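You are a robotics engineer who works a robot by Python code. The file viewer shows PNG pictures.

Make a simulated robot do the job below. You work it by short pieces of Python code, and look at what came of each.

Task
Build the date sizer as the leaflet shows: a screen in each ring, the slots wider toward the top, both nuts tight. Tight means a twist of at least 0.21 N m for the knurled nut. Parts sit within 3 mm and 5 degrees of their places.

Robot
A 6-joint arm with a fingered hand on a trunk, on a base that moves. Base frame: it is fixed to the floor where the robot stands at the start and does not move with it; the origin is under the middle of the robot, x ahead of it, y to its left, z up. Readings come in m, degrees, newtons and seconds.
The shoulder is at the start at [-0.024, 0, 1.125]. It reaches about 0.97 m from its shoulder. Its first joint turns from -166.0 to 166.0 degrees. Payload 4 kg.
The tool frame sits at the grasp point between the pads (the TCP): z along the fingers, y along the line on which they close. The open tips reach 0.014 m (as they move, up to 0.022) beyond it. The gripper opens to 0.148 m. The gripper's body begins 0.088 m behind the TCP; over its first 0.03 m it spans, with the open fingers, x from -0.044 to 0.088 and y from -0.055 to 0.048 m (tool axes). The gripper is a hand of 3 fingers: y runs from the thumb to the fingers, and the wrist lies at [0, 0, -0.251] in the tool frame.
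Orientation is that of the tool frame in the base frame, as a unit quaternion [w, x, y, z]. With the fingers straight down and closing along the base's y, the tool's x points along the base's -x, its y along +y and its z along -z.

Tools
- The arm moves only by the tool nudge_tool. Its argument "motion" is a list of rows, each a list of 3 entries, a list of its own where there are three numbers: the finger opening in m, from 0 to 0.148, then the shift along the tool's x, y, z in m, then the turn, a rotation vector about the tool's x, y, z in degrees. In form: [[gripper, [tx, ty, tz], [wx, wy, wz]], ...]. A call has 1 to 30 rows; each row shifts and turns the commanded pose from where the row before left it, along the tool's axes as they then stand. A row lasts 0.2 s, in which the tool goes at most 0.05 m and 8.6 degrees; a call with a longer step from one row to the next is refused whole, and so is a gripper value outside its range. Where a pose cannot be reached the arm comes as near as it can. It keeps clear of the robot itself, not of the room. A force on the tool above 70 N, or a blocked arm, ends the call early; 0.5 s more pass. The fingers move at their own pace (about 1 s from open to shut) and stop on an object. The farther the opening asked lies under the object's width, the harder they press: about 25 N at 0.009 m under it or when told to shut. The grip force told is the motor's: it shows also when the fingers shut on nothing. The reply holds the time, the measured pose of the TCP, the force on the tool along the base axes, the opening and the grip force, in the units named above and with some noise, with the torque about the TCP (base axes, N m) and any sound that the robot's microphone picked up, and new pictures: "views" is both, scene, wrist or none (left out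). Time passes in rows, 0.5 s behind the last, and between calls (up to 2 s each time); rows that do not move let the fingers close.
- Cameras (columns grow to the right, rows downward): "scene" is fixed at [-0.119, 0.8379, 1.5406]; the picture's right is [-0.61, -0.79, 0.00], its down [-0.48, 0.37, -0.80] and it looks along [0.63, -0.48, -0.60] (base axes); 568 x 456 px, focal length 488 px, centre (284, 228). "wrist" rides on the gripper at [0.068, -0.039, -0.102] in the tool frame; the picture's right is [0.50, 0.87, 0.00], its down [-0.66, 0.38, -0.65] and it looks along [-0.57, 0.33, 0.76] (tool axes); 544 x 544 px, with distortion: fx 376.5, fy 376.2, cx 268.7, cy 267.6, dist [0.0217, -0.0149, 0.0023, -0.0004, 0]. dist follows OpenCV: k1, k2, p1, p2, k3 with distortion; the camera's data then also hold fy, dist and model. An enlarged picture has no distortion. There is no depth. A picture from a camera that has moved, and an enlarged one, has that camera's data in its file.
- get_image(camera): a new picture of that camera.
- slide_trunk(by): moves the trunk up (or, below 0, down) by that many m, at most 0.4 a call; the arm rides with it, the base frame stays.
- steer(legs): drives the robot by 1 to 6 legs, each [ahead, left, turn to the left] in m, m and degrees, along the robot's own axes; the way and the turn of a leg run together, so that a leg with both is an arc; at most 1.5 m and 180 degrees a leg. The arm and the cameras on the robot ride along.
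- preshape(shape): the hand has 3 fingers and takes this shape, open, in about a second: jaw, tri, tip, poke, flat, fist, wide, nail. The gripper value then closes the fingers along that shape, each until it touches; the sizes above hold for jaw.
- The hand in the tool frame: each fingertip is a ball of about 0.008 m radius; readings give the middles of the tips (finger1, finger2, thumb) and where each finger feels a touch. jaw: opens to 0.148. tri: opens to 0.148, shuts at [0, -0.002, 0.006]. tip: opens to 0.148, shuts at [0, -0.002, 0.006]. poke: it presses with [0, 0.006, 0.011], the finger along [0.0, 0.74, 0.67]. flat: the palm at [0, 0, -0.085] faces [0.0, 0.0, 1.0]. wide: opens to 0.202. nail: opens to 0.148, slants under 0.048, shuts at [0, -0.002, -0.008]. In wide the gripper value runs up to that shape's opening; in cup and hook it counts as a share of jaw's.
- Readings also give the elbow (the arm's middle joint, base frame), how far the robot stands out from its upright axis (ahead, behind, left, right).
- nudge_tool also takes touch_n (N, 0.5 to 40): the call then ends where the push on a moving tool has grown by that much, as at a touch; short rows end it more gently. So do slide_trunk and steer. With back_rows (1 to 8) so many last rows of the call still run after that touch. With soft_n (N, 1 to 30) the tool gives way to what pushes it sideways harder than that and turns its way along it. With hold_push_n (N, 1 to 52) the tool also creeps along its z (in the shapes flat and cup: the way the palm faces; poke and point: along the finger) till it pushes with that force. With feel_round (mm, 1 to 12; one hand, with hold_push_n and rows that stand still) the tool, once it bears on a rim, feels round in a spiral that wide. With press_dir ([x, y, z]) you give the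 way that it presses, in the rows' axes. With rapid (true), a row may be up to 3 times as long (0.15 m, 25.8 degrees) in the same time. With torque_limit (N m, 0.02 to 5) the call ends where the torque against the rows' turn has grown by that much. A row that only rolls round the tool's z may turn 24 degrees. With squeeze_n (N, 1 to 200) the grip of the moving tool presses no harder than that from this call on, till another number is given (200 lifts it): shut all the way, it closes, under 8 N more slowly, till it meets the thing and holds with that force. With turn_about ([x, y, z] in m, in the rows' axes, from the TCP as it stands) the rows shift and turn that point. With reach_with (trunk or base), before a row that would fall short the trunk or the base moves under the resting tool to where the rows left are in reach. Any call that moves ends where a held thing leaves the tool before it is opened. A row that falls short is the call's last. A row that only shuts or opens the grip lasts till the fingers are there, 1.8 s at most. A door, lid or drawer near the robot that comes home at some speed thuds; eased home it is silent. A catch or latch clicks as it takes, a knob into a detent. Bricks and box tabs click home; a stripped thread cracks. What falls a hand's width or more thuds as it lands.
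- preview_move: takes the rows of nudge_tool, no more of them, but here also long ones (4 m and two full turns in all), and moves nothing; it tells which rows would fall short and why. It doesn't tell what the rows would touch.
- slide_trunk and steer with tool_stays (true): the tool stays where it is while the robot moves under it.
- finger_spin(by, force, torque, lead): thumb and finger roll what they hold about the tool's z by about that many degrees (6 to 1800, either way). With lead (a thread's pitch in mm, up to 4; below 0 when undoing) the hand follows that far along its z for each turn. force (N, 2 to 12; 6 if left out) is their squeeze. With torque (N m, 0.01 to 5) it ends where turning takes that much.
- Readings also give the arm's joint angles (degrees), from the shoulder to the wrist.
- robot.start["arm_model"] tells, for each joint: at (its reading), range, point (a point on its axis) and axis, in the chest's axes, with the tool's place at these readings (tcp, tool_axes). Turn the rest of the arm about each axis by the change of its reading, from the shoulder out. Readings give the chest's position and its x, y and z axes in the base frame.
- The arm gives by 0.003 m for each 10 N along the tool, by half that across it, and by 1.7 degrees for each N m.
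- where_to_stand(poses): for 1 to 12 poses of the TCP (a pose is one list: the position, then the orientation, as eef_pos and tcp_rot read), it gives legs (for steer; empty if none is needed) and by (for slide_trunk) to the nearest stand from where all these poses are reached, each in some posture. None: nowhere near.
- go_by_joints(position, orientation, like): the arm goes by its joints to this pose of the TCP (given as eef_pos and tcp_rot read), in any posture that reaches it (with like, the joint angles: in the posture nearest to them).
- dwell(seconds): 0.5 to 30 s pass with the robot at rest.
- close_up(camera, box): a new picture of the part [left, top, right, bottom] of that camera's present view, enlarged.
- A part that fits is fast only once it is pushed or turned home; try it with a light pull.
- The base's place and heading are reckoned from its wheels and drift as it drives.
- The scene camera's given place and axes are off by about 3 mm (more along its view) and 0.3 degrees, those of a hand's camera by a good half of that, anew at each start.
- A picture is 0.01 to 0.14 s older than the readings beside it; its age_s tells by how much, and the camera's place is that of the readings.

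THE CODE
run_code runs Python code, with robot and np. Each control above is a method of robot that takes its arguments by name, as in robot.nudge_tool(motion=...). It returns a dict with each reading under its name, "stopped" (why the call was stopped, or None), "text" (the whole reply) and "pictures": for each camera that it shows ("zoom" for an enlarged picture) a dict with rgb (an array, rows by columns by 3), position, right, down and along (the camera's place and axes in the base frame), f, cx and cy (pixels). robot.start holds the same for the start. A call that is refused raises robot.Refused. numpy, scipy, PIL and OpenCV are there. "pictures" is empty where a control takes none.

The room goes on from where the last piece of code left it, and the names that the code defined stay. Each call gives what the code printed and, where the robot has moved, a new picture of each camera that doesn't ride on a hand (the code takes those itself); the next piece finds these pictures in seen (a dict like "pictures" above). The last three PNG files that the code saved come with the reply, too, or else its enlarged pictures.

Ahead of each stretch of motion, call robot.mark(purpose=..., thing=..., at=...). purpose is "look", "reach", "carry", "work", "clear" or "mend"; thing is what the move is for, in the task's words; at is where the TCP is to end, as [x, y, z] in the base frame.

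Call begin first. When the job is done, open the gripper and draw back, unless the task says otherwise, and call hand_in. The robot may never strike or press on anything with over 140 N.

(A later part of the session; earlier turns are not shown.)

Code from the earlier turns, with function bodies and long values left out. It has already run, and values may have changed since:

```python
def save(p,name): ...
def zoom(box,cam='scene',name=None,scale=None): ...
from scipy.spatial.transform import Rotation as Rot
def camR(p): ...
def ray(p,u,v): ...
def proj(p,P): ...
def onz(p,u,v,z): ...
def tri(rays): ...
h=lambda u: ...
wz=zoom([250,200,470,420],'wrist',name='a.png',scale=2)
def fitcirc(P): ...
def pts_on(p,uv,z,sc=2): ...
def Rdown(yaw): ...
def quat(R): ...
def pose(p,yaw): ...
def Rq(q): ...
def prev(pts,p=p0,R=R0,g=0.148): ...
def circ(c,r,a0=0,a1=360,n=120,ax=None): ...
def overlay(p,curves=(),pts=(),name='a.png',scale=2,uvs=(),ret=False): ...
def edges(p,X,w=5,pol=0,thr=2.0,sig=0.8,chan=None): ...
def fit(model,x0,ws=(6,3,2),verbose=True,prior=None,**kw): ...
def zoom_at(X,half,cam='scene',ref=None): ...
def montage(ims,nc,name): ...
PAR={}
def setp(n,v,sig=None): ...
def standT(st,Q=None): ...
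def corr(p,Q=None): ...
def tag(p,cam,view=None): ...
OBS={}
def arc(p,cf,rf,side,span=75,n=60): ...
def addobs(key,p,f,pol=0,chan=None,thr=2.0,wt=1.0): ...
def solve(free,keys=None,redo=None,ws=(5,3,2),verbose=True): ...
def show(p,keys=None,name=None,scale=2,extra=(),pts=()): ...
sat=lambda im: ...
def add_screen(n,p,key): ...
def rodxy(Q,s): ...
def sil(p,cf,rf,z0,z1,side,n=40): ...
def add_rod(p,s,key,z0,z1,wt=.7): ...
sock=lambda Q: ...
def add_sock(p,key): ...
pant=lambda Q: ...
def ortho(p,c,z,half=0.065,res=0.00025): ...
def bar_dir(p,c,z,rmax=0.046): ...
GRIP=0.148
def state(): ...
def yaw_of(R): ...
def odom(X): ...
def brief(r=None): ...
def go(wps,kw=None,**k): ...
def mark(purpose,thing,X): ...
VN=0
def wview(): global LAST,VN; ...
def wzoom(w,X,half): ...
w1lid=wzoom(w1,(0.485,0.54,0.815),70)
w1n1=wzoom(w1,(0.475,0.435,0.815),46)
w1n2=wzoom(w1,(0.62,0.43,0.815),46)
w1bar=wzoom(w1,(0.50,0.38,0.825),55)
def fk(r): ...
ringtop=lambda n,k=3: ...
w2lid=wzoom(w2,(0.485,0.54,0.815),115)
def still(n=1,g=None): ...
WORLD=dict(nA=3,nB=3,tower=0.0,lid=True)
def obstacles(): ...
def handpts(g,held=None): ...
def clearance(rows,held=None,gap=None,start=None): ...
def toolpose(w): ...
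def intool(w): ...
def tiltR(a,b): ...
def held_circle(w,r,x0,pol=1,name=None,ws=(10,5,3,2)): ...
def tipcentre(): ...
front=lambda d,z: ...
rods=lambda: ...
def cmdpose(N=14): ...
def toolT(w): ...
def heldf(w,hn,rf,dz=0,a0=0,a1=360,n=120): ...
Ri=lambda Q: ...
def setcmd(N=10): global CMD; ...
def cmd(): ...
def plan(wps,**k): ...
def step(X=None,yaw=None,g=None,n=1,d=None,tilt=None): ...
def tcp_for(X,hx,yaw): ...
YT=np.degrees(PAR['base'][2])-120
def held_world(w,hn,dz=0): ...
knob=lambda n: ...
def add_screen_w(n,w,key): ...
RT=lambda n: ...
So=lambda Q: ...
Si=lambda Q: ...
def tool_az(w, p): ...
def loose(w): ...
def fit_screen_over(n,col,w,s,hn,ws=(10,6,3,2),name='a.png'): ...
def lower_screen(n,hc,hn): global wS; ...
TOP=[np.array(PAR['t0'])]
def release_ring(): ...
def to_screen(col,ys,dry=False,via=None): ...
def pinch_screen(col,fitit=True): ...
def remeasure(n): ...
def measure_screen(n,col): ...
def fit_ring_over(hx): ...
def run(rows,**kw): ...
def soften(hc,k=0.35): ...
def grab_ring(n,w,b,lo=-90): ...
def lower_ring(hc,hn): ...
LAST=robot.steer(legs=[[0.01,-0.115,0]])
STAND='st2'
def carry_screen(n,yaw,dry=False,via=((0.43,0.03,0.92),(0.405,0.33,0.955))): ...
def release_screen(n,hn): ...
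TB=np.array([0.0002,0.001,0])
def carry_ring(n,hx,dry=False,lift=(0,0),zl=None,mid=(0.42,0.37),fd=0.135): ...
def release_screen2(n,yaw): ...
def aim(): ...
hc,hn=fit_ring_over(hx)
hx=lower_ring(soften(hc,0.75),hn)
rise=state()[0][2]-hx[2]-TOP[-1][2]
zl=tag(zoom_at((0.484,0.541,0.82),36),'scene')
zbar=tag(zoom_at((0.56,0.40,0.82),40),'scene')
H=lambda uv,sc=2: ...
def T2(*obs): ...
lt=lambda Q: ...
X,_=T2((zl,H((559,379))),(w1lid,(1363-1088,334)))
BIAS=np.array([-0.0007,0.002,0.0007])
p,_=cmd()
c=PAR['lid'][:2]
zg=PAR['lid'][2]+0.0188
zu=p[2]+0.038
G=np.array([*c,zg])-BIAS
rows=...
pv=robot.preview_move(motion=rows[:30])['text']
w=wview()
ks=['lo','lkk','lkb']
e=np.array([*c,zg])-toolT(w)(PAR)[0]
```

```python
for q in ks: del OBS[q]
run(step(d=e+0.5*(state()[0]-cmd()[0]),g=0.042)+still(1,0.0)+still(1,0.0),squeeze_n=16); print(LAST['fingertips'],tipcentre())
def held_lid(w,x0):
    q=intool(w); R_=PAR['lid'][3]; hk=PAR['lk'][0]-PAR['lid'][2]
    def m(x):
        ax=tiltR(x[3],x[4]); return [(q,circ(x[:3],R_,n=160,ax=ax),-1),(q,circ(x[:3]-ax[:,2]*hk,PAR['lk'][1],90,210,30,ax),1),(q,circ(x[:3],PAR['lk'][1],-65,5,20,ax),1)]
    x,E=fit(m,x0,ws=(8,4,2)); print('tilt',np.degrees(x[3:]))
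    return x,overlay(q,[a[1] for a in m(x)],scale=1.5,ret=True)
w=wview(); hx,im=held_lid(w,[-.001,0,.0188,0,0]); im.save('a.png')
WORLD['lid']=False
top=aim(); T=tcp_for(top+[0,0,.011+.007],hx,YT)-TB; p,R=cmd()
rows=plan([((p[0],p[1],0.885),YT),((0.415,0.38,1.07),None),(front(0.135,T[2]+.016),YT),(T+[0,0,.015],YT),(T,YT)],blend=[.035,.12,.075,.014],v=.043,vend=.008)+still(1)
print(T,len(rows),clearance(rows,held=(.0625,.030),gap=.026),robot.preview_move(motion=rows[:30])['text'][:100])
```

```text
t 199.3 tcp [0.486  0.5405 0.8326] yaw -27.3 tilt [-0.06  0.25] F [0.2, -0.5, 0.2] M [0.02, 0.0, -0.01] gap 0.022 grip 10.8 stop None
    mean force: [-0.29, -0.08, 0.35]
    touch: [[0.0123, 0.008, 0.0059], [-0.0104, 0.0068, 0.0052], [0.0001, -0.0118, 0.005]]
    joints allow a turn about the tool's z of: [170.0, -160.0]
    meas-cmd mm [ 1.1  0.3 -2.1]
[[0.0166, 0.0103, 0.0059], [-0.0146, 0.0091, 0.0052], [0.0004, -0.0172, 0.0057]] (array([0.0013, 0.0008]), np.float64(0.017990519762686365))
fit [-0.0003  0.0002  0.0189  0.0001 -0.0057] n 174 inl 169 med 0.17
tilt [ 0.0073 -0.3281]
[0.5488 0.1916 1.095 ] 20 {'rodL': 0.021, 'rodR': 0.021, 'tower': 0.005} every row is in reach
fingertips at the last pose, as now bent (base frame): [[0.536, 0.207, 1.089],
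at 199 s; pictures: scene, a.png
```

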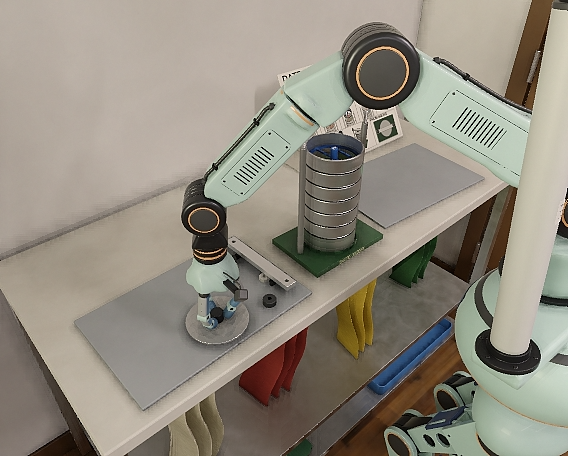

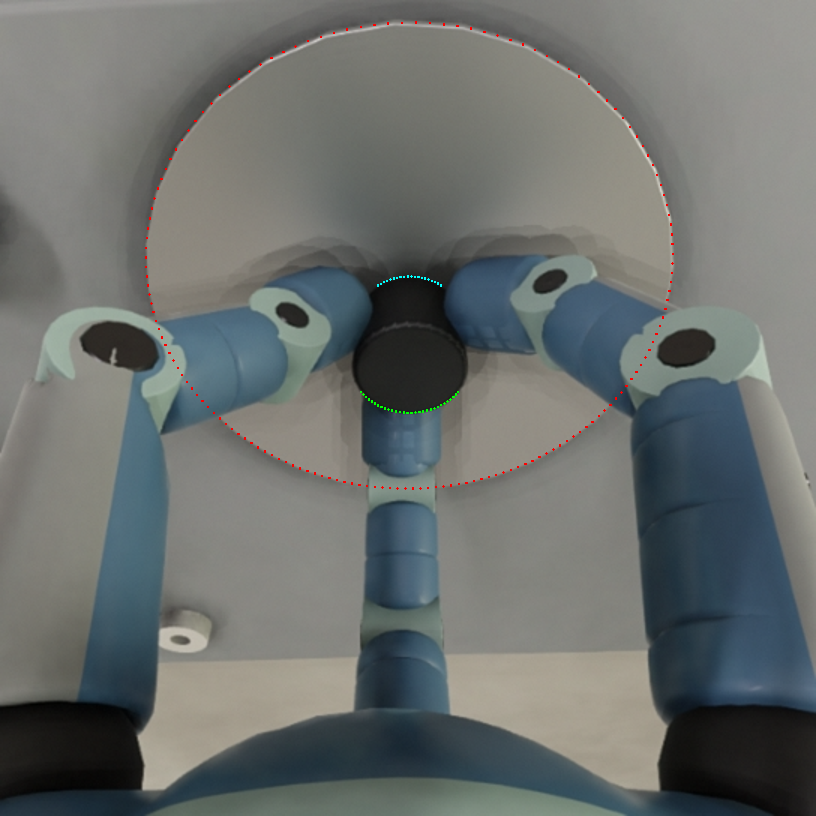

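```python
T=T+[0,0,.002]
rows=plan([((p[0],p[1],0.885),YT),((0.415,0.38,1.075),None),(front(0.135,T[2]+.016),YT),(T+[0,0,.015],YT),(T,YT)],blend=[.035,.12,.075,.014],v=.04,acc=.012,vend=.008)+still(1)
mark('carry','lid',T-[0,0,.016]); run(rows); print(LAST['fingertips'])
w=wview(); hx,im=held_lid(w,hx); loose(w); s=tag(zoom_at(state()[0]-[0,0,.02],42),'scene'); hn='hlid'; setp(hn,hx,[.01,.01,.01,.1,.1])
Lr=lambda Q:Q['lid'][3]; az=tool_az(w,s); ks=['Lw','Ls','Lk','Lr']
addobs('Lw',w,heldf(w,hn,Lr,n=160),-1); addobs('Ls',s,heldf(w,hn,Lr,0.004,az-80,az+80,80),0); addobs('Lk',w,heldf(w,hn,lambda Q:Q['lk'][1],-.0189,90,210,30),1)
addobs('Lr',s,heldf(w,hn,Lr,0,az+100,az+260,80),0)
solve([hn,w['view']],keys=ks,ws=(6,3,2)); hc,tl=held_world(w,hn,.011); print('view',PAR[w['view']],hc,tl,'offset mm',(hc-TOP[-1])*1000)
montage([show(w,ks,scale=1.5,extra=[circ(TOP[-1],.0625)]),show(s,ks,scale=1.6,extra=[circ(TOP[-1],.0594)])],2,'a.png')
for q in ks: del OBS[q]
```

```text
t 203.6 tcp [0.5495 0.1916 1.0963] yaw -27.3 tilt [0.08 0.33] F [0.2, -0.1, -1.9] M [0.02, 0.03, -0.01] gap 0.0217 grip 16.2 stop None
    touch: [[0.0132, 0.0082, 0.005], [-0.0101, 0.0074, 0.0055], [0.0001, -0.0102, 0.0048]]
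    joints allow a turn about the tool's z of: [210.0, -120.0]
    meas-cmd mm [ 0.8 -0.  -0.7]
[[0.0174, 0.0093, 0.0048], [-0.0146, 0.0091, 0.0052], [-0.0002, -0.0165, 0.0051]]
fit [-0.0004  0.0007  0.018  -0.0294 -0.0592] n 130 inl 113 med 0.28
tilt [-1.6832 -3.3935]
Lw:80/0.40 Ls:52/0.78 Lk:30/0.14 Lr:41/0.50
  hlid [-0.0004  0.0007  0.0181 -0.0303 -0.0518] +- [0.09 0.11 0.2  4.85 4.38]
view [ 0.0015  0.001   0.0004  0.0006 -0.0002  0.0002] [0.5507 0.1937 1.0686] [ 0.371  -3.1097] offset mm [ 1.936  -0.0223 10.5346]
at 204 s; pictures: scene, a.png
```

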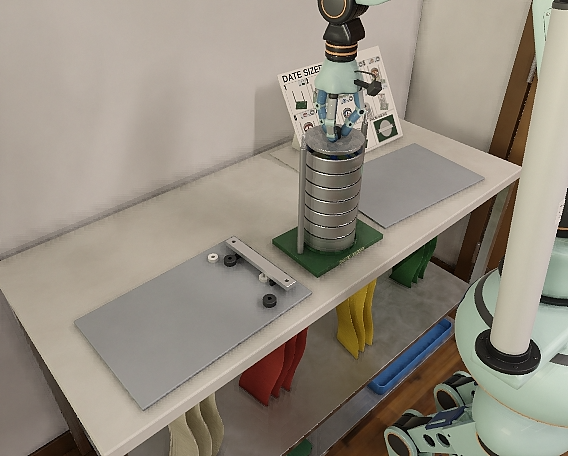

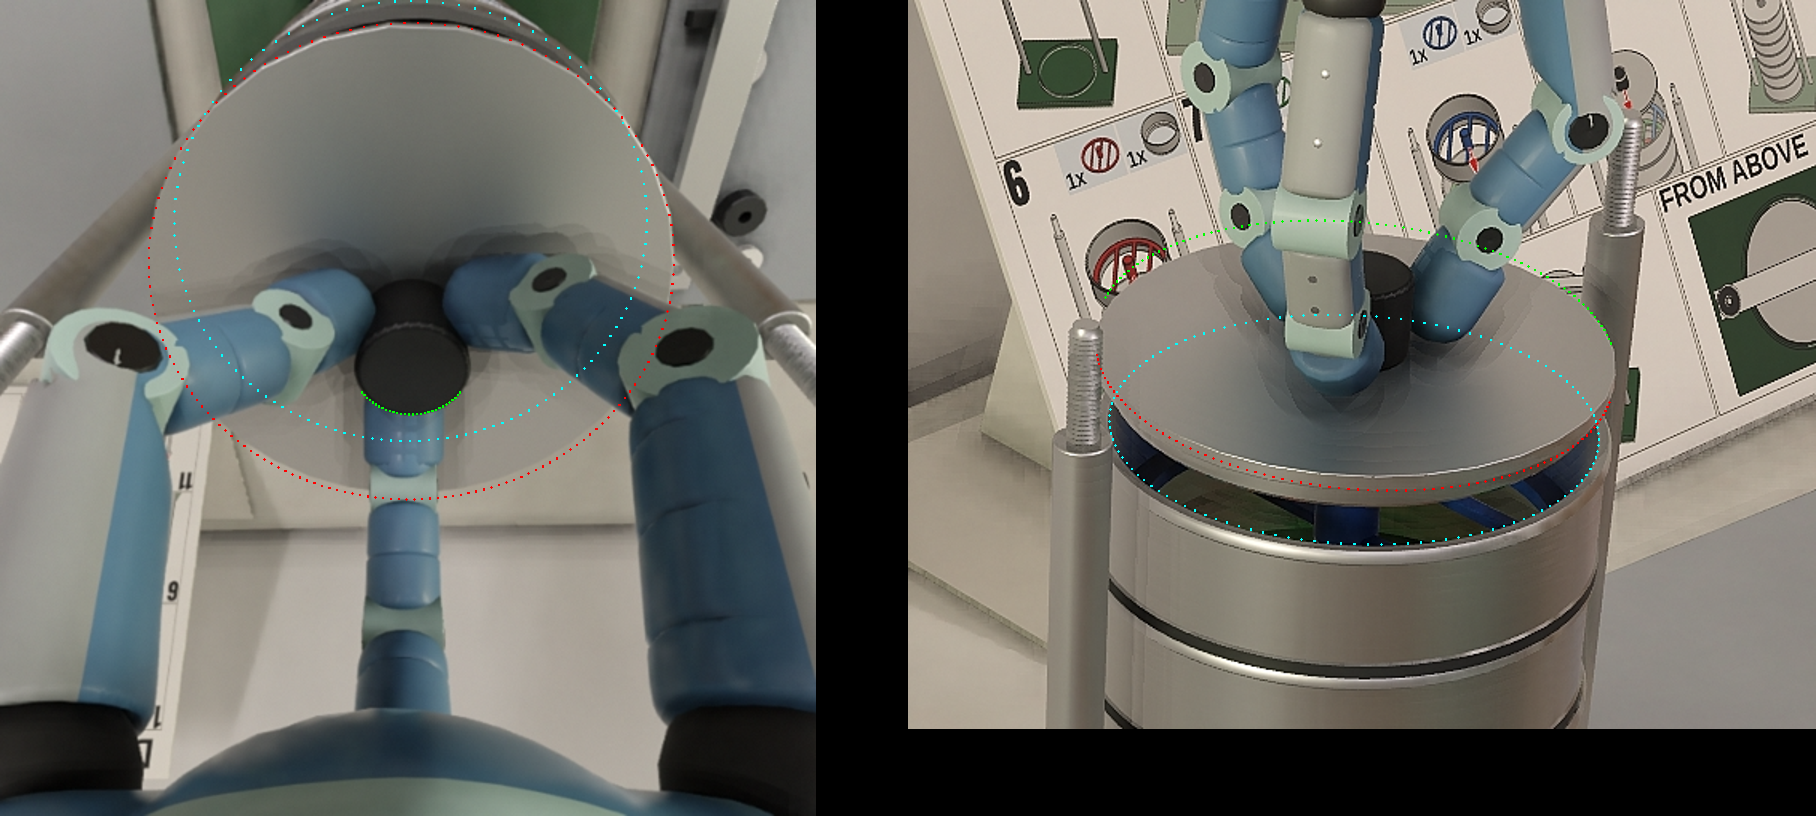

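```python
setp(hn,[-.0003,.0005,.0187,0,0],[.01,.01,.01,.1,.1]); loose(w); PAR[w['view']][:3]=[.0003,.0007,0]
addobs('Lw',w,heldf(w,hn,Lr,0,-30-100,-30+100,100),-1); addobs('Lw2',w,heldf(w,hn,Lr,0,100,200,60),1)
addobs('Ls',s,heldf(w,hn,Lr,0.004,az-75,az+75,80),-1); addobs('Lk',w,heldf(w,hn,lambda Q:Q['lk'][1],-.0189,90,210,30),1)
addobs('Lr',s,heldf(w,hn,Lr,0,az+100,az+260,80),1); ks=['Lw','Lw2','Ls','Lk','Lr']
solve([hn,w['view']],keys=ks,ws=(6,3,2)); hc,tl=held_world(w,hn,.011); print('view',PAR[w['view']],hc,tl,'offset mm',(hc-TOP[-1])*1000)
montage([show(w,ks,scale=1.5,extra=[circ(TOP[-1],.0625)]),show(s,ks,scale=1.6,extra=[circ(TOP[-1],.0594)])],2,'a.png')
for q in ks: del OBS[q]
# rod tops, in this wrist picture and the scene
wl=wzoom(w,(*rodxy(PAR,1),1.09),50); wr=wzoom(w,(*rodxy(PAR,-1),1.09),50)
sl=tag(zoom_at((*rodxy(PAR,1),1.098),14),'scene'); sr=tag(zoom_at((*rodxy(PAR,-1),1.098),14),'scene')
ex=[circ((*rodxy(PAR,k),z),r,n=36) for k in(1,-1) for z,r in((1.083,.007),(1.113,.004))]
montage([overlay(corr(p_),ex,scale=1,ret=True) for p_ in(wl,wr,sl,sr)],2,'b.png')
```

```text
Lw:76/0.60 Lw2:30/0.69 Ls:68/0.29 Lk:30/0.10 Lr:38/0.78
  hlid [-0.0004  0.0007  0.0186 -0.0138  0.0028] +- [0.12 0.12 0.2  3.82 3.81]
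view [ 0.0027  0.0015  0.001   0.0008 -0.      0.0002] [0.5512 0.1942 1.0686] [0.9813 0.1066] offset mm [ 2.456   0.5127 10.4854]
at 204 s; pictures: a.png, b.png
```

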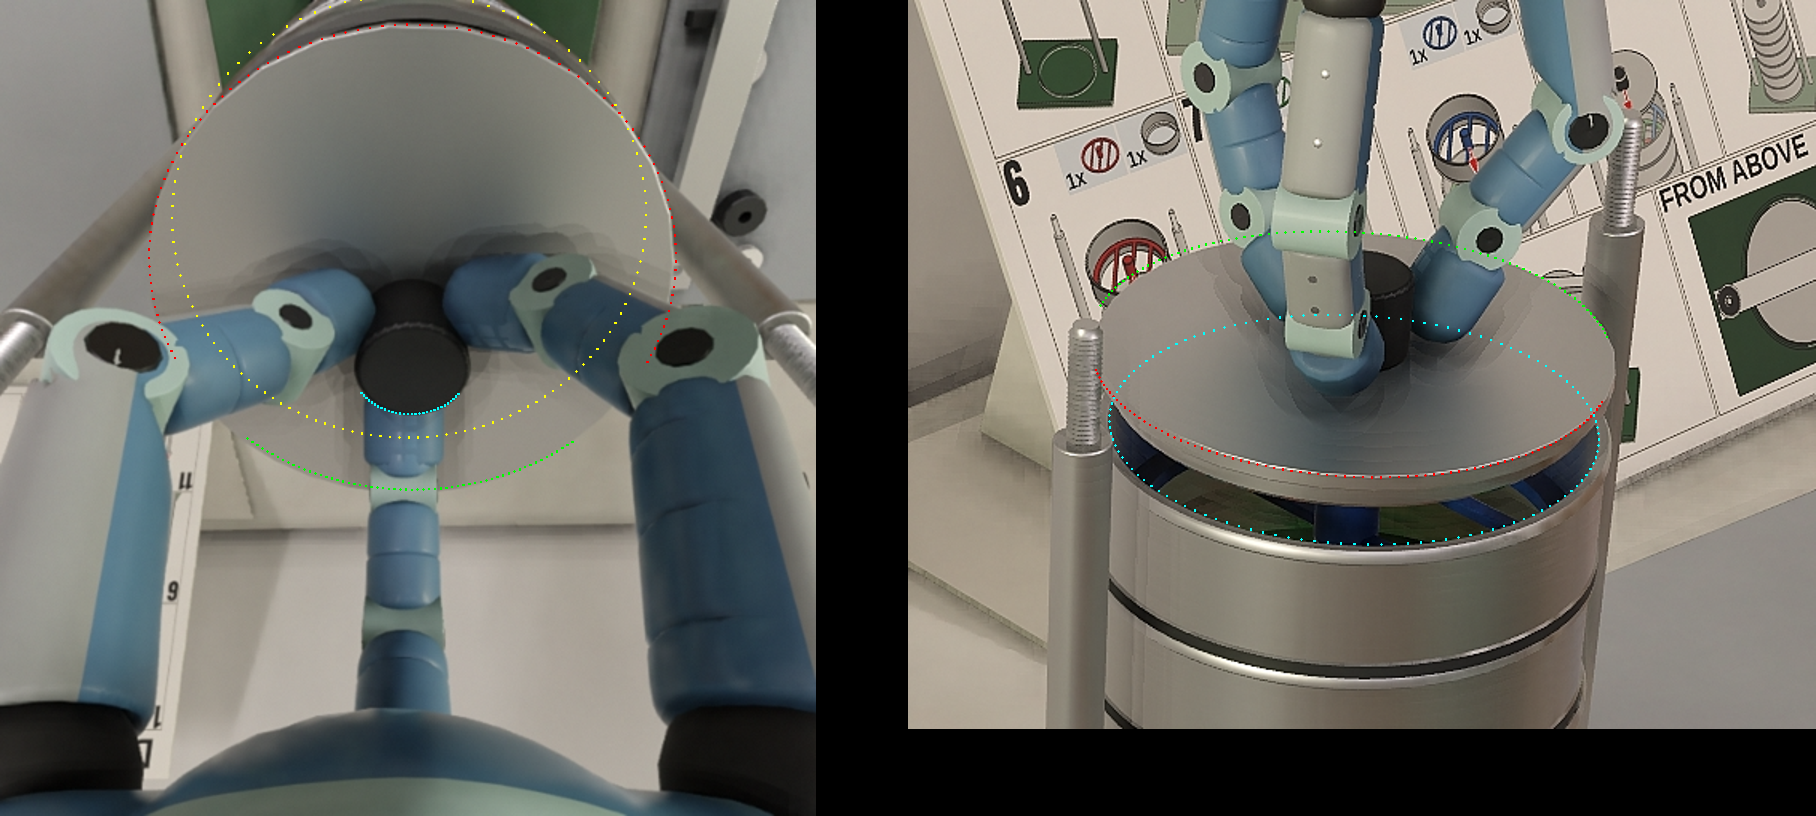

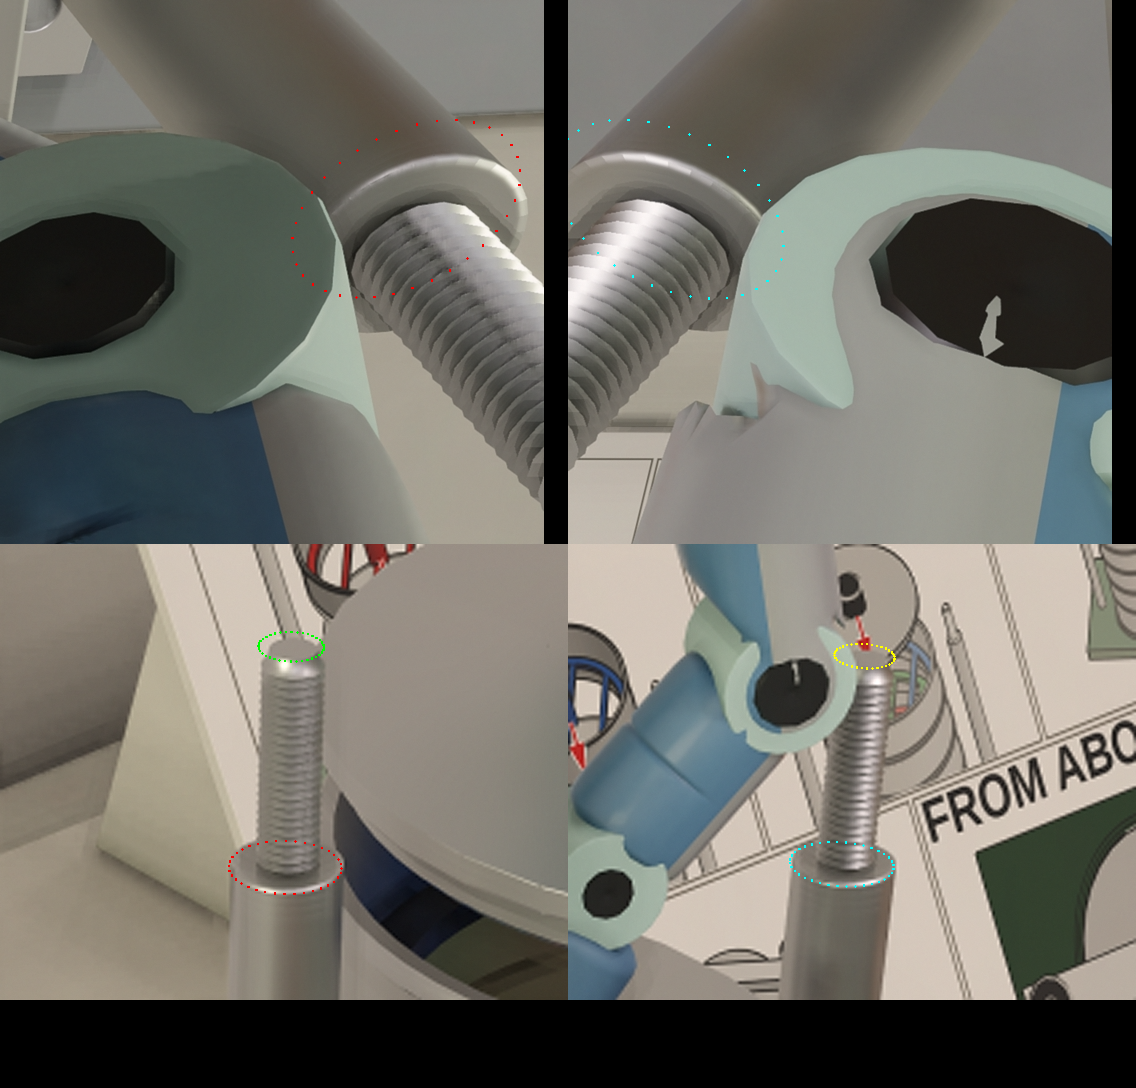

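```python
loose(w); PAR[w['view']][:3]=[.0003,.0007,-.0003]
wl2=wzoom(w,(*rodxy(PAR,1),1.06),70); wr2=wzoom(w,(*rodxy(PAR,-1),1.06),70); ks=[]
for p_,k,t in((wl2,1,'ql'),(wr2,-1,'qr')):
    add_rod(p_,k,t,1.04,1.078); ks+=[t+'%+d%+d'%(k,sd) for sd in(1,-1)]
    addobs(t+'sh',p_,arc(p_,lambda Q,k=k:(*rodxy(Q,k),1.0828),lambda Q:.0068,'near',60,24),-1); ks.append(t+'sh')
addobs('Lw',w,heldf(w,hn,Lr,0,-30-100,-30+100,100),-1); addobs('Lw2',w,heldf(w,hn,Lr,0,100,200,60),1); addobs('Lk',w,heldf(w,hn,lambda Q:Q['lk'][1],-.0189,90,210,30),1)
addobs('Lr',s,heldf(w,hn,Lr,0,az+100,az+260,80),1); addobs('Ls',s,heldf(w,hn,Lr,0.0003,az-60,az+60,60),-1); ks+=['Lw','Lw2','Lk','Lr','Ls']
solve([hn,w['view']],keys=ks,ws=(6,3,2)); hc,tl=held_world(w,hn,.011); print('view',PAR[w['view']],hc,tl,'offset mm',(hc-TOP[-1])*1000)
montage([show(wl2,ks,scale=1),show(wr2,ks,scale=1),show(s,ks,scale=1.3)],3,'a.png')
for q in ks: del OBS[q]
```

```text
ql+1+1:19/0.30 ql+1-1:38/0.43 qlsh:15/0.44 qr-1+1:40/0.14 qr-1-1:9/0.64 qrsh:17/0.34 Lw:77/0.39 Lw2:48/0.11 Lk:30/0.26 Lr:38/0.39 Ls:53/0.18
  hlid [-0.0004  0.0008  0.0186 -0.0013 -0.023 ] +- [0.1  0.1  0.11 2.98 2.21]
view [ 0.0012  0.0014 -0.0004 -0.0007  0.0003  0.0007] [0.5499 0.1939 1.0671] [-0.4148 -0.8559] offset mm [1.1395 0.1585 9.0437]
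at 204 s; pictures: none, as the robot has not moved
```

```python
hc=np.array([0.5502,0.1934,1.067]); e=aim()-soften(hc,.75); tot=e[2]-0.007; z0=state()[0][2]
mark('carry','lid',state()[0]+[e[0],e[1],tot])
run(step(d=[e[0],e[1],-.003])+step(d=[0,0,tot+.003-.007],n=6),touch_n=5); print('down',state()[0][2]-z0,tot)
s=tag(zoom_at(state()[0]-[0,0,.02],42),'scene'); overlay(corr(s),[circ(TOP[-1]+[0,0,.004],.0625)],name='a.png')
```

```text
t 205.5 tcp [0.5484 0.1913 1.0808] yaw -27.3 tilt [0.19 0.31] F [0.2, -0.2, -0.7] M [0.02, 0.03, 0.01] gap 0.0215 grip 16.4 stop stopped in row 7: the force on the tool changed by as much as was asked; the commanded pose now lies on the row's line, as far along as the tool got
    touch: [[0.0122, 0.008, 0.0059], [-0.0108, 0.0074, 0.0055], [0.0, -0.0108, 0.0052]]
    joints allow a turn about the tool's z of: [210.0, -120.0]
    stopped in row 7: the force on the tool changed by as much as was asked; the commanded pose now lies on the row's line, as far along as the tool got
    meas-cmd mm [-0.3  0.1  0.1]
down -0.01550000000000007 -0.01590797255149245
at 206 s; pictures: scene, a.png
```

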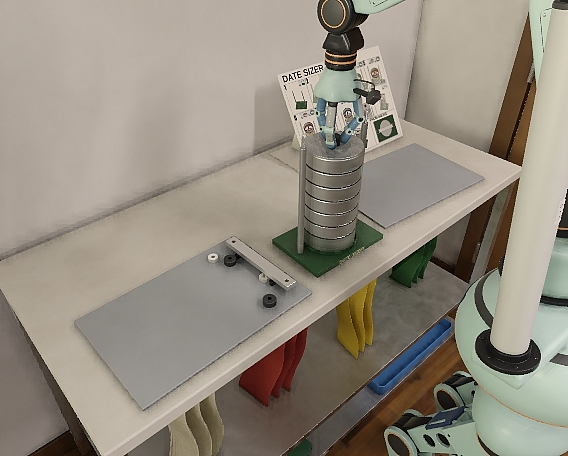

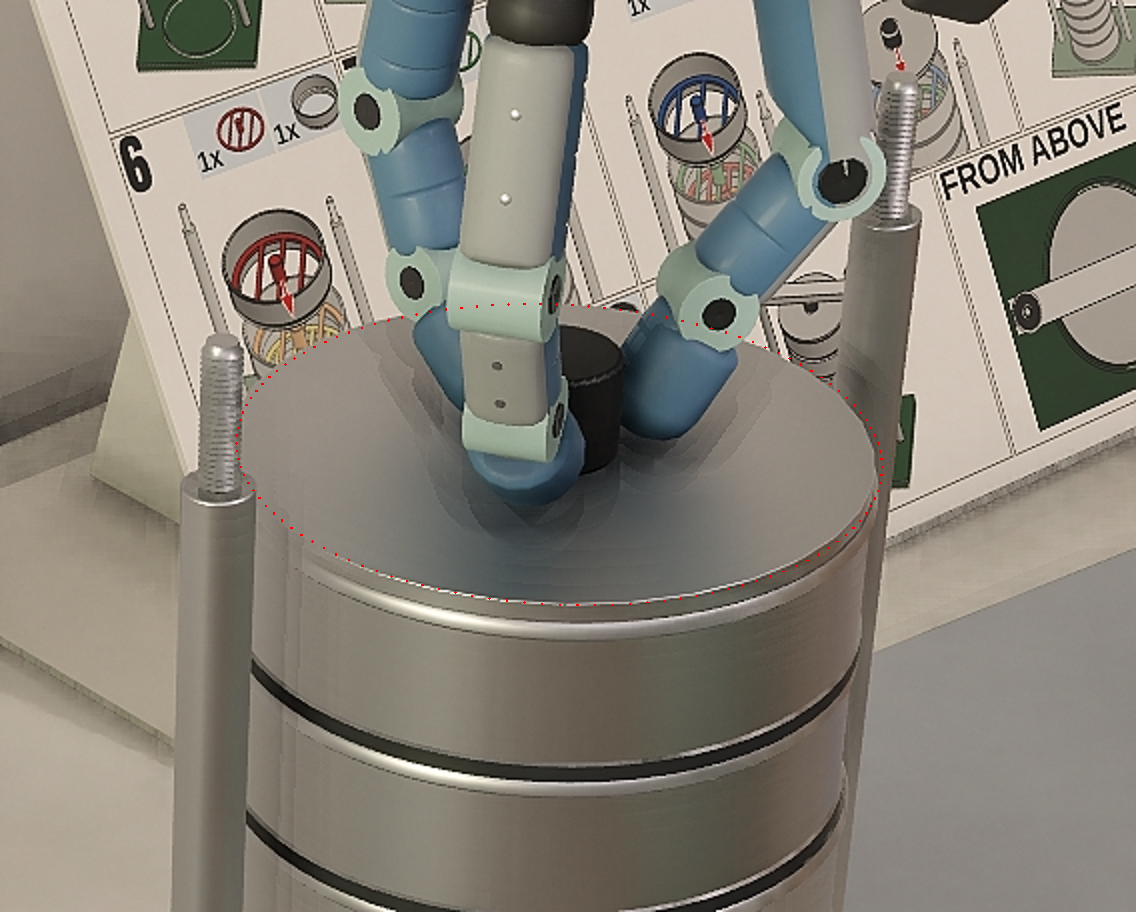

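```python
WORLD['tower']=1.063
_obst=obstacles
def obstacles(): return [o for o in _obst() if o[0]!='bar' or WORLD.get('bar',True)]+[('knob',PAR['base'][:2],.014,1.083)]+([('topbar',rodxy(PAR,k),.018,1.096) for k in(1.05,-1.05)] if WORLD.get('topbar') else [])
def shoulder():
    Rs,ts=standT(STAND); return Rs@(np.array(LAST['chest position'])+np.array(LAST['chest axes']).T@[.03,0,0])+ts
def armclear(rows,start=None):
    p,R=start or cmd(); S=shoulder(); best=9
    for g,d,w in rows:
        p=p+R@np.array(d); R=R@Rot.from_rotvec(w,degrees=True).as_matrix(); W=p-R[:,2]*.251
        v=W-S; D=np.linalg.norm(v); u=v/D; a=(.376**2-.348**2+D*D)/(2*D); n=np.array([0,0,1.])-u*u[2]; n/=np.linalg.norm(n)
        E=S+u*a+n*np.sqrt(max(.376**2-a*a,0)); X=W+(E-W)*np.linspace(0,1,30)[:,None]
        for nme,c,r,zt in obstacles():
            dh=np.linalg.norm(X[:,:2]-np.array(c),axis=1)-r; dz=X[:,2]-zt
            best=min(best,(np.where((dh>0)&(dz>0),np.hypot(dh,dz),np.maximum(dh,dz))-.042).min())
    return round(float(best),3)
setp('bar',[0.5665,0.3843,0.8287,np.radians(5.26)],[.01,.01,.01,.05]); setp('bdim',[0.0127,0.0047,0.105],[.002,.002,.004])
def barpts(Q,pose=None):
    b=Q['bar']; ax=Rot.from_euler('z',b[3]).as_matrix(); return b[:3],ax
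def barline(T,side,a0=-.1,a1=.1,dz=0,n=60):
    def f(Q):
        c,ax=T(Q); return c+np.c_[np.linspace(a0,a1,n),np.full(n,side*Q['bdim'][0]),np.full(n,dz)]@ax.T
    return f
def barhole(T,k,n=40):
    def f(Q):
        c,ax=T(Q); return circ(c+ax[:,0]*k*Q['bd'][0],Q['bdim'][1],n=n,ax=ax)
    return f
zb1=tag(zoom_at((0.50,0.38,0.825),20),'scene'); zb2=tag(zoom_at((0.63,0.39,0.825),20),'scene'); ks=[]
for p_,t,hs_,rg in((zb1,'b1',(-1,),(-.1,0)),(zb2,'b2',(1,),(0,.1)),(w1bar,'b3',(-1,),(-.1,0)),(wz,'b4',(1,),(-.02,.1))):
    for k in hs_: addobs(t+'h',p_,barhole(barpts,k),1); ks.append(t+'h')
    for sd in(1,-1): addobs(t+'e%d'%sd,p_,barline(barpts,sd,*rg),0,wt=.6); ks.append(t+'e%d'%sd)
solve(['bar','bdim'],keys=ks,ws=(5,3,2)); print(np.degrees(PAR['bar'][3]))
montage([show(p_,ks,scale=1) for p_ in(zb1,zb2,w1bar,wz)],2,'a.png')
for q in ks: del OBS[q]
YB=np.degrees(PAR['bar'][3])-180; Y0=-0.0062
BIAS=np.array([-0.0003,0.002,0.0003])
GB=np.array([*PAR['bar'][:2],PAR['bar'][2]-0.0005])-Rdown(YB)@[0,Y0,0]-BIAS
p,_=cmd()
rows=still(1,0.05); g0=GRIP; GRIP=0.05
rows+=plan([((p[0],p[1],1.165),YT-8,0.055),((0.555,0.42,1.16),None,0.06),((GB[0],GB[1]+.012,0.93),YB,0.066),((GB[0],GB[1],0.87),YB,.066),(GB+[0,0,.005],YB,0.066)],blend=[.04,.10,.03,.02],v=.04)+still(1,0.066); GRIP=g0
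print(GB,len(rows),clearance(rows),armclear(rows),robot.preview_move(motion=rows[:30])['text'][:100])
```

```text
b1h:40/0.25 b1e1:52/0.07 b1e-1:57/0.07 b2h:40/0.56 b2e1:60/0.08 b2e-1:60/0.08 b3h:40/1.27 b3e1:60/0.19 b3e-1:60/0.26 b4h:40/0.83 b4e1:50/1.25 b4e-1:50/1.29
  bar [0.5663 0.3846 0.8283 0.096 ] +- [0.13 0.06 0.1  0.58]
  bdim [0.013  0.0046 0.105 ] +- [0.03 0.06 4.  ]
5.501288116466775
[0.5672 0.3764 0.8275] 28 {'rodL': 0.034, 'rodR': 0.032, 'tower': 0.003, 'bar': -0.002, 'knob': 0.006} 0.026 every row is in reach
fingertips at the last pose, as now bent (base frame): [[0.582, 0.366, 0.827],
at 206 s; pictures: scene, a.png
```

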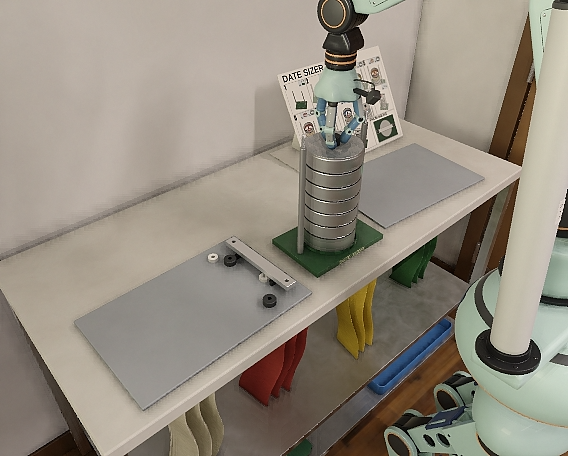

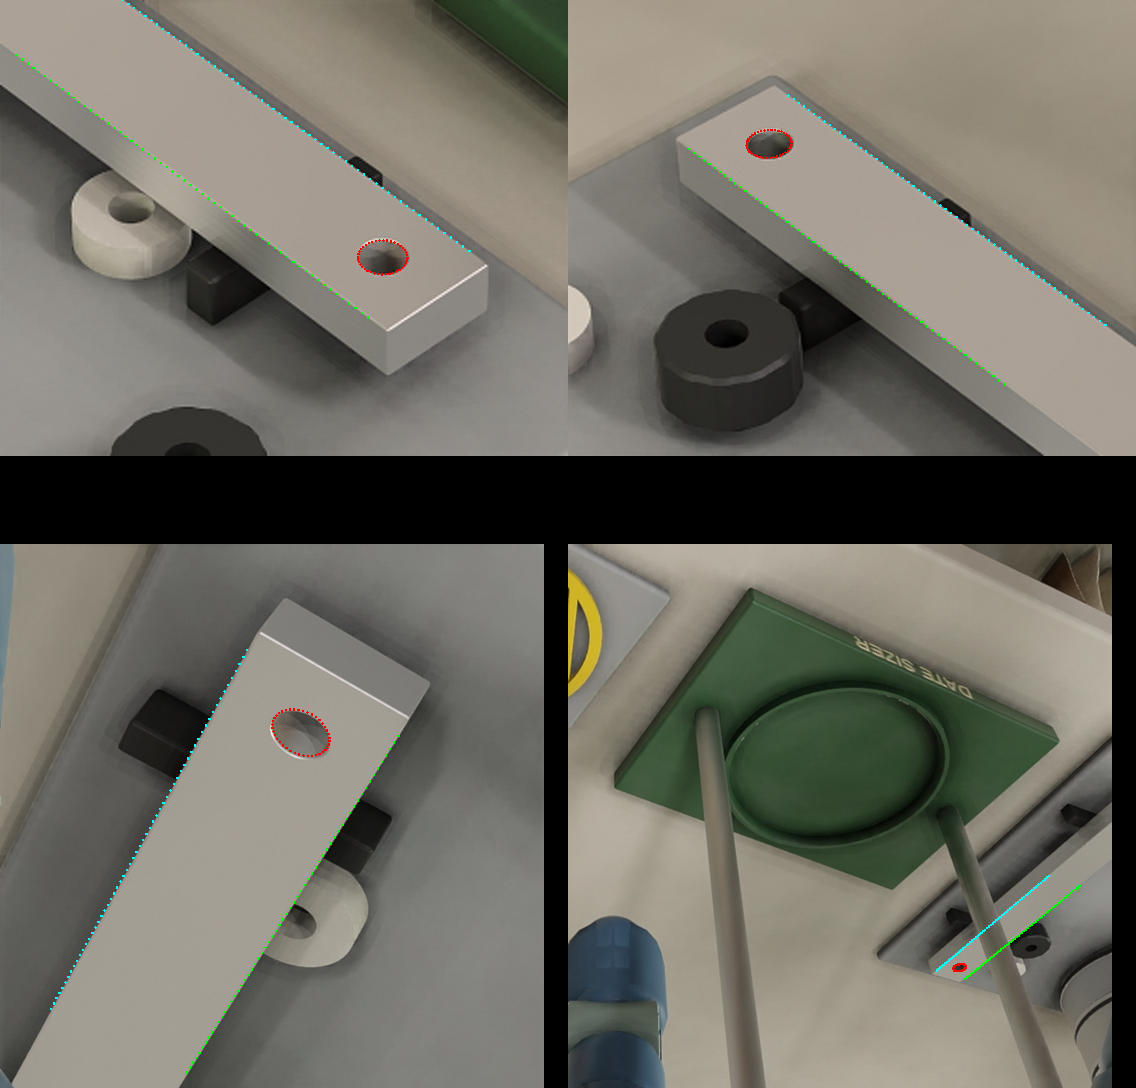

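```python
rows=still(1,0.05); GRIP=0.05
rows+=plan([((p[0],p[1],1.165),YT-8,0.055),((0.555,0.42,1.16),None,0.065),((GB[0],GB[1]+.012,0.93),YB,0.074),((GB[0],GB[1],0.87),YB,.074),(GB+[0,0,.006],YB,0.074)],blend=[.04,.10,.03,.02],v=.04)+still(1,0.074)
mark('clear','lid',(p[0],p[1],1.165)); run(rows[:1])
mark('reach','bar',GB); run(rows[1:]); print(LAST['fingertips'],LAST['joint angles'])
w=wview(); loose(w); PAR[w['view']][:3]=BIAS
ks=['e1','e2','h']; addobs('e1',w,barline(barpts,1,-.1,.06,n=120),0); addobs('e2',w,barline(barpts,-1,-.1,.06,n=120),0); addobs('h',w,barhole(barpts,-1),1)
show(w,ks,name='a.png')
s=tag(zoom_at(GB,42),'scene'); overlay(corr(s),[],name='b.png')
sl=tag(zoom_at((*PAR['base'][:2],1.07),42),'scene'); overlay(corr(sl),[circ(TOP[-1]+[0,0,.004],.0625)],name='c.png')
```

```text
t 206.7 tcp [0.5483 0.1913 1.0809] yaw -27.3 tilt [0.05 0.22] F [-0.2, 1.9, 0.6] M [0.0, -0.02, 0.02] gap 0.0515 grip 0.0 stop None
    mean force: [0.56, 0.08, 0.05]
    joints allow a turn about the tool's z of: [210.0, -120.0]
    meas-cmd mm [-0.4  0.1  0.2]
t 212.3 tcp [0.5675 0.3774 0.8347] yaw -174.5 tilt [0. 0.] F [0.1, -0.2, 0.2] M [0.02, 0.03, 0.0] gap 0.0732 grip 0.1 stop None
    joints allow a turn about the tool's z of: [50.0, -290.0]
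    meas-cmd mm [0.3 1.  1.2]
[[0.0379, 0.0223, 0.006], [-0.038, 0.0215, 0.0054], [0.0004, -0.0437, 0.0052]] [-33.4, 42.0, 0.0, 96.8, -7.2, 35.2, 123.2]
at 212 s; pictures: scene, a.png, b.png, c.png
```

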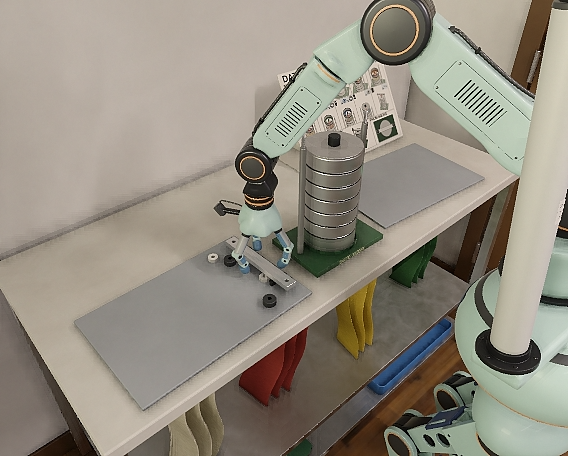

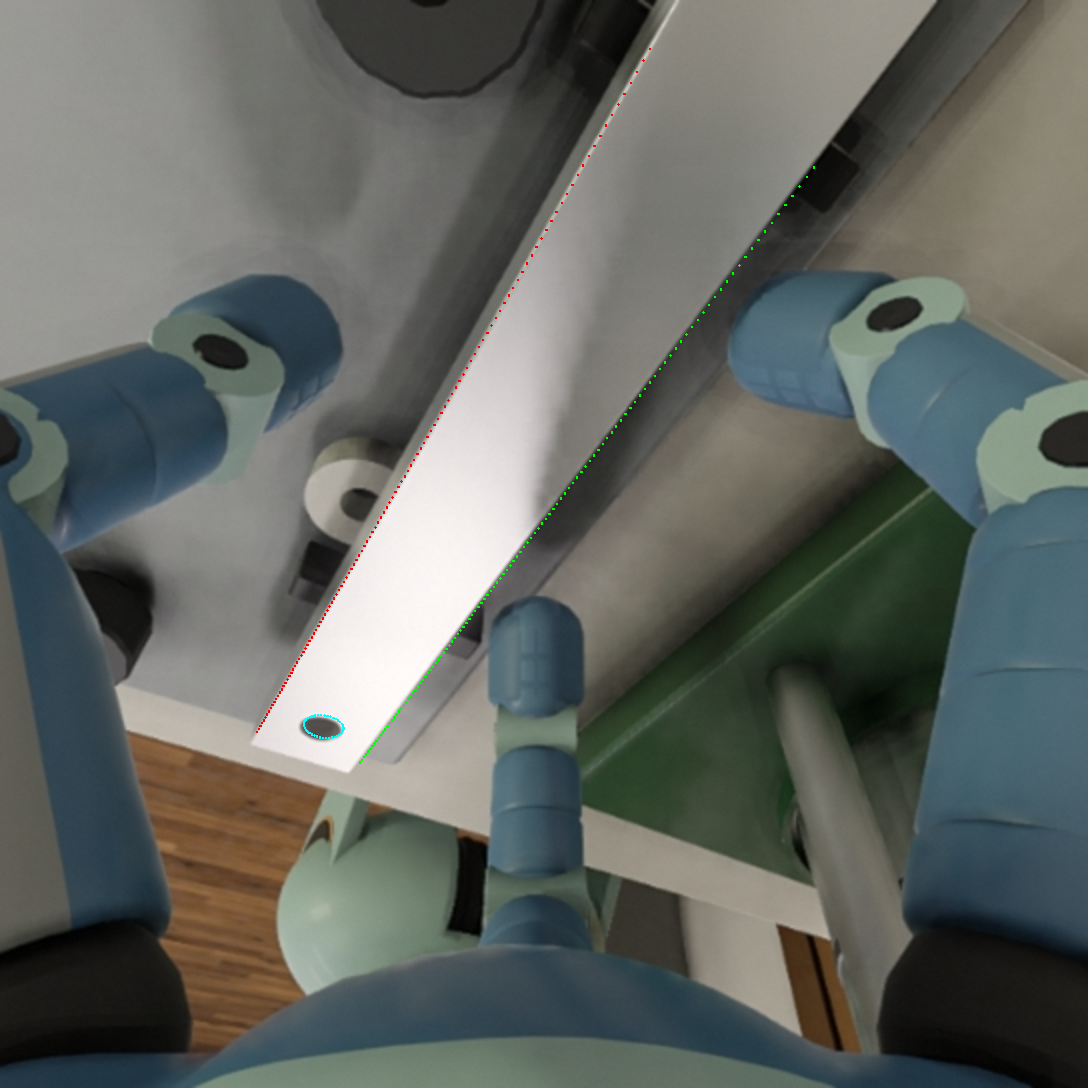

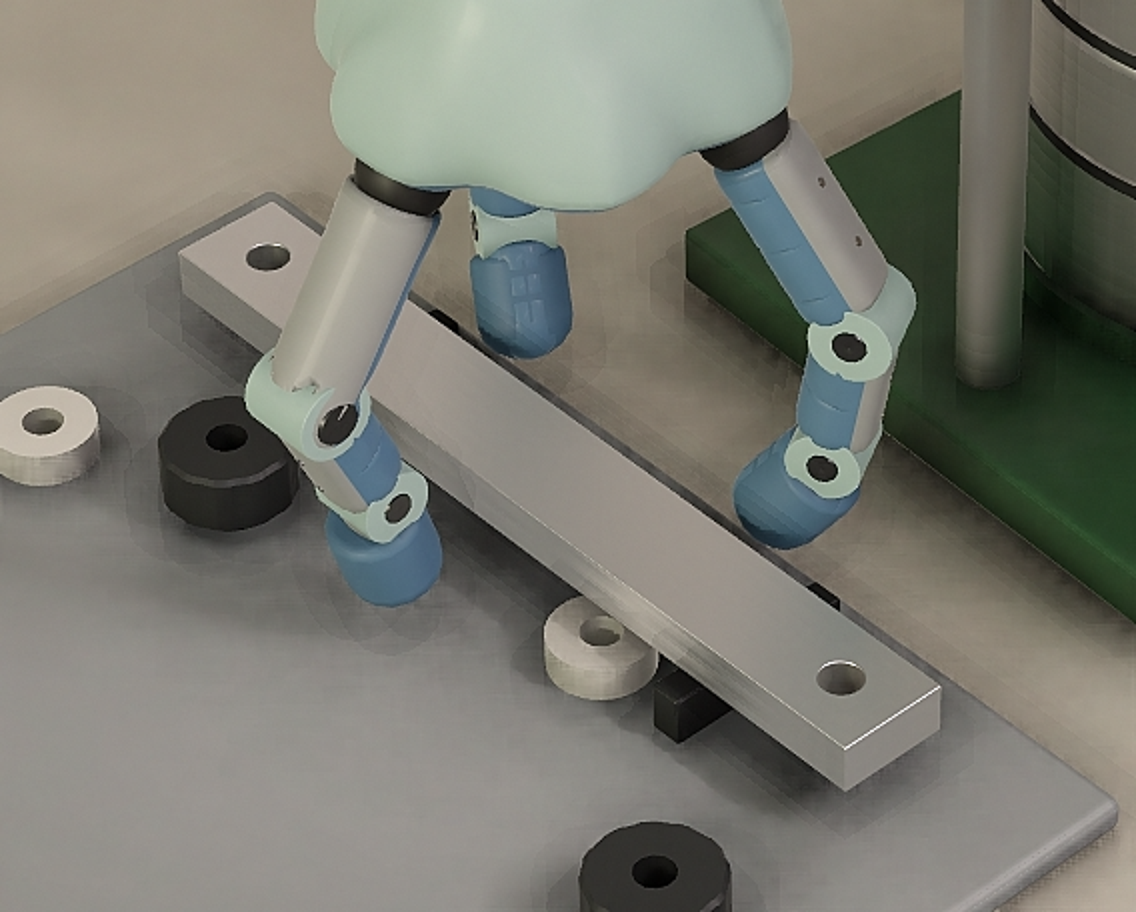

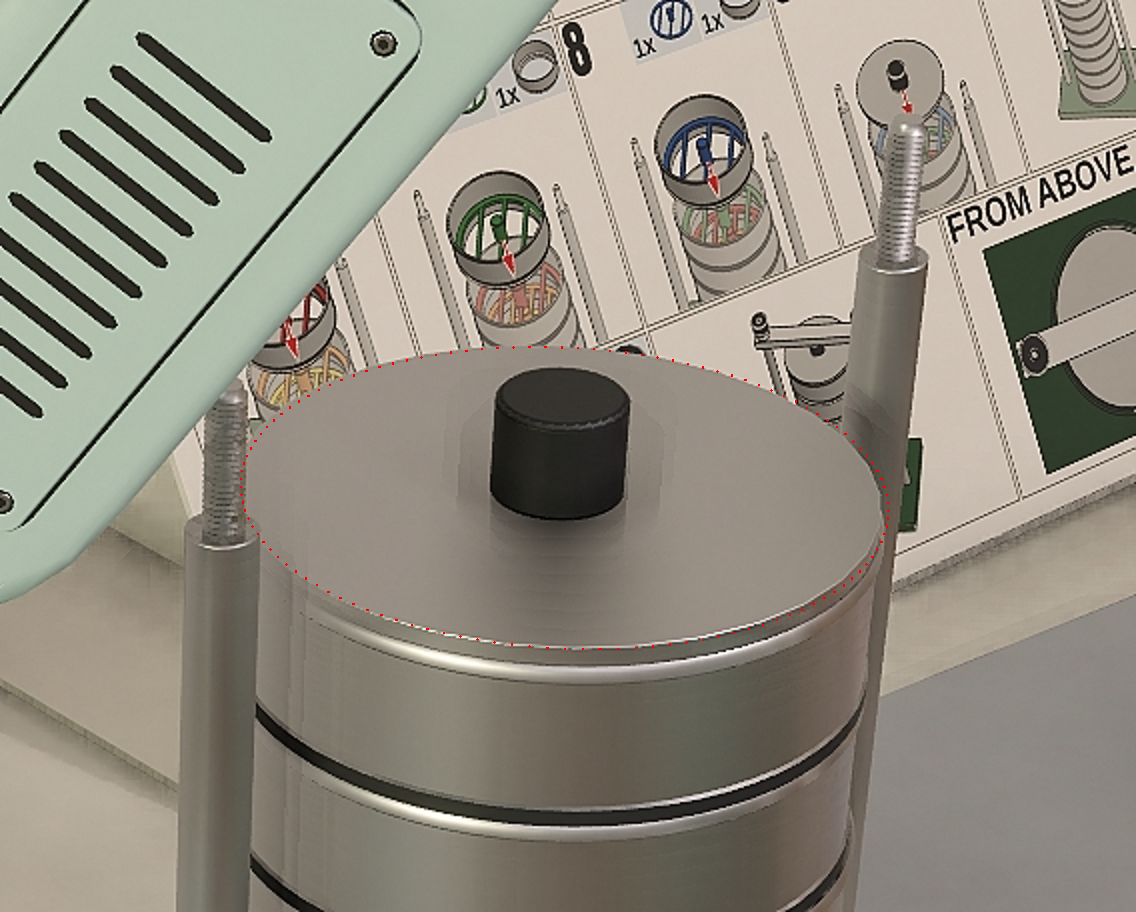

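```python
solve([w['view']],keys=ks,ws=(5,3,2)); print(PAR[w['view']])
for q in ks: del OBS[q]
tgt=np.array([*PAR['bar'][:2],PAR['bar'][2]-0.0005])-Rdown(YB)@[0,Y0,0]
e=tgt-toolT(w)(PAR)[0]+0.6*(state()[0]-cmd()[0]); print(e)
run(step(d=e*.6,g=0.07)+step(d=e*.4,g=0.062)+still(1,0.0)+still(1,0.0),squeeze_n=18); print(LAST['fingertips'])
def heldbar(w,hn):
    T=toolT(w)
    def f(Q):
        p,R=T(Q); x=Q[hn]; return p+R@x[:3],R@Rot.from_rotvec(x[3:]).as_matrix()@np.diag([1.,-1,-1])
    return f
def fit_bar(x0,scene=True,ws=(8,4,2),vo=None,name='a.png'):
    w=wview(); loose(w); hn='hb%d'%VN; setp(hn,x0,[.005,.005,.003,.08,.08,.08]); 
    if vo is not None: setp(w['view'],np.r_[vo,0,0,0],[.001]*3+[.002]*3)
    T=heldbar(w,hn); ks=['e1','e2','h']
    addobs('e1',w,barline(T,1,-.1,.06,n=120),0); addobs('e2',w,barline(T,-1,-.1,.06,n=120),0)
    wh=wzoom(w,T(PAR)[0]-T(PAR)[1][:,0]*.09,48); addobs('h',wh,barhole(T,-1),1)
    pics=[w,wh]
    if scene:
        for k in(1,-1):
            s=tag(zoom_at(T(PAR)[0]+T(PAR)[1][:,0]*.075*k,18),'scene'); pics.append(s)
            addobs('sh%d'%k,s,barhole(T,k),1); ks.append('sh%d'%k)
            for sd in(1,-1): addobs('se%d%d'%(k,sd),s,barline(T,sd,*sorted((k*.04,k*.1))),0,wt=.6); ks.append('se%d%d'%(k,sd))
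    return w,hn,T,ks,pics
w,hn,T,ks,pics=fit_bar([0,Y0,-.0005,0,0,0],vo=BIAS)
solve([hn,w['view']],keys=ks,ws=(10,5,3,2)); print(np.degrees(PAR[hn][3:]))
montage([show(p_,ks,scale=1.2) for p_ in pics],2,'a.png')
for q in ks: del OBS[q]
```

```text
e1:120/0.26 e2:120/0.27 h:40/0.18
[ 0.0022  0.002   0.0013 -0.0001  0.0002 -0.0004]
[-0.003   0.002  -0.0064]
t 214.5 tcp [0.5642 0.3786 0.8278] yaw -174.5 tilt [0. 0.] F [0.1, 0.0, 0.0] M [0.01, -0.03, 0.01] gap 0.0312 grip 17.9 stop None
    mean force: [0.23, -0.17, 0.03]
    touch: [[0.0109, 0.0057, 0.003], [-0.0119, 0.0064, 0.0031], [0.0004, -0.0203, 0.0058]]
    joints allow a turn about the tool's z of: [50.0, -290.0]
    meas-cmd mm [0.  0.2 0.7]
[[0.0127, 0.0109, 0.0029], [-0.012, 0.0116, 0.0029], [-0.0004, -0.0249, 0.0061]]
e1:120/0.14 e2:120/0.19 h:18/0.92 sh1:6/1.39 se11:0/-1.00 se1-1:32/0.54 sh-1:3/0.79 se-11:0/-1.00 se-1-1:58/0.26
  hb70 [-0.0016 -0.0083 -0.0006  0.0027  0.0072 -0.0013] +- [ 0.82  0.14  0.53 19.11  3.01  1.24]
[ 0.1538  0.4121 -0.0732]
at 214 s; pictures: scene, a.png
```

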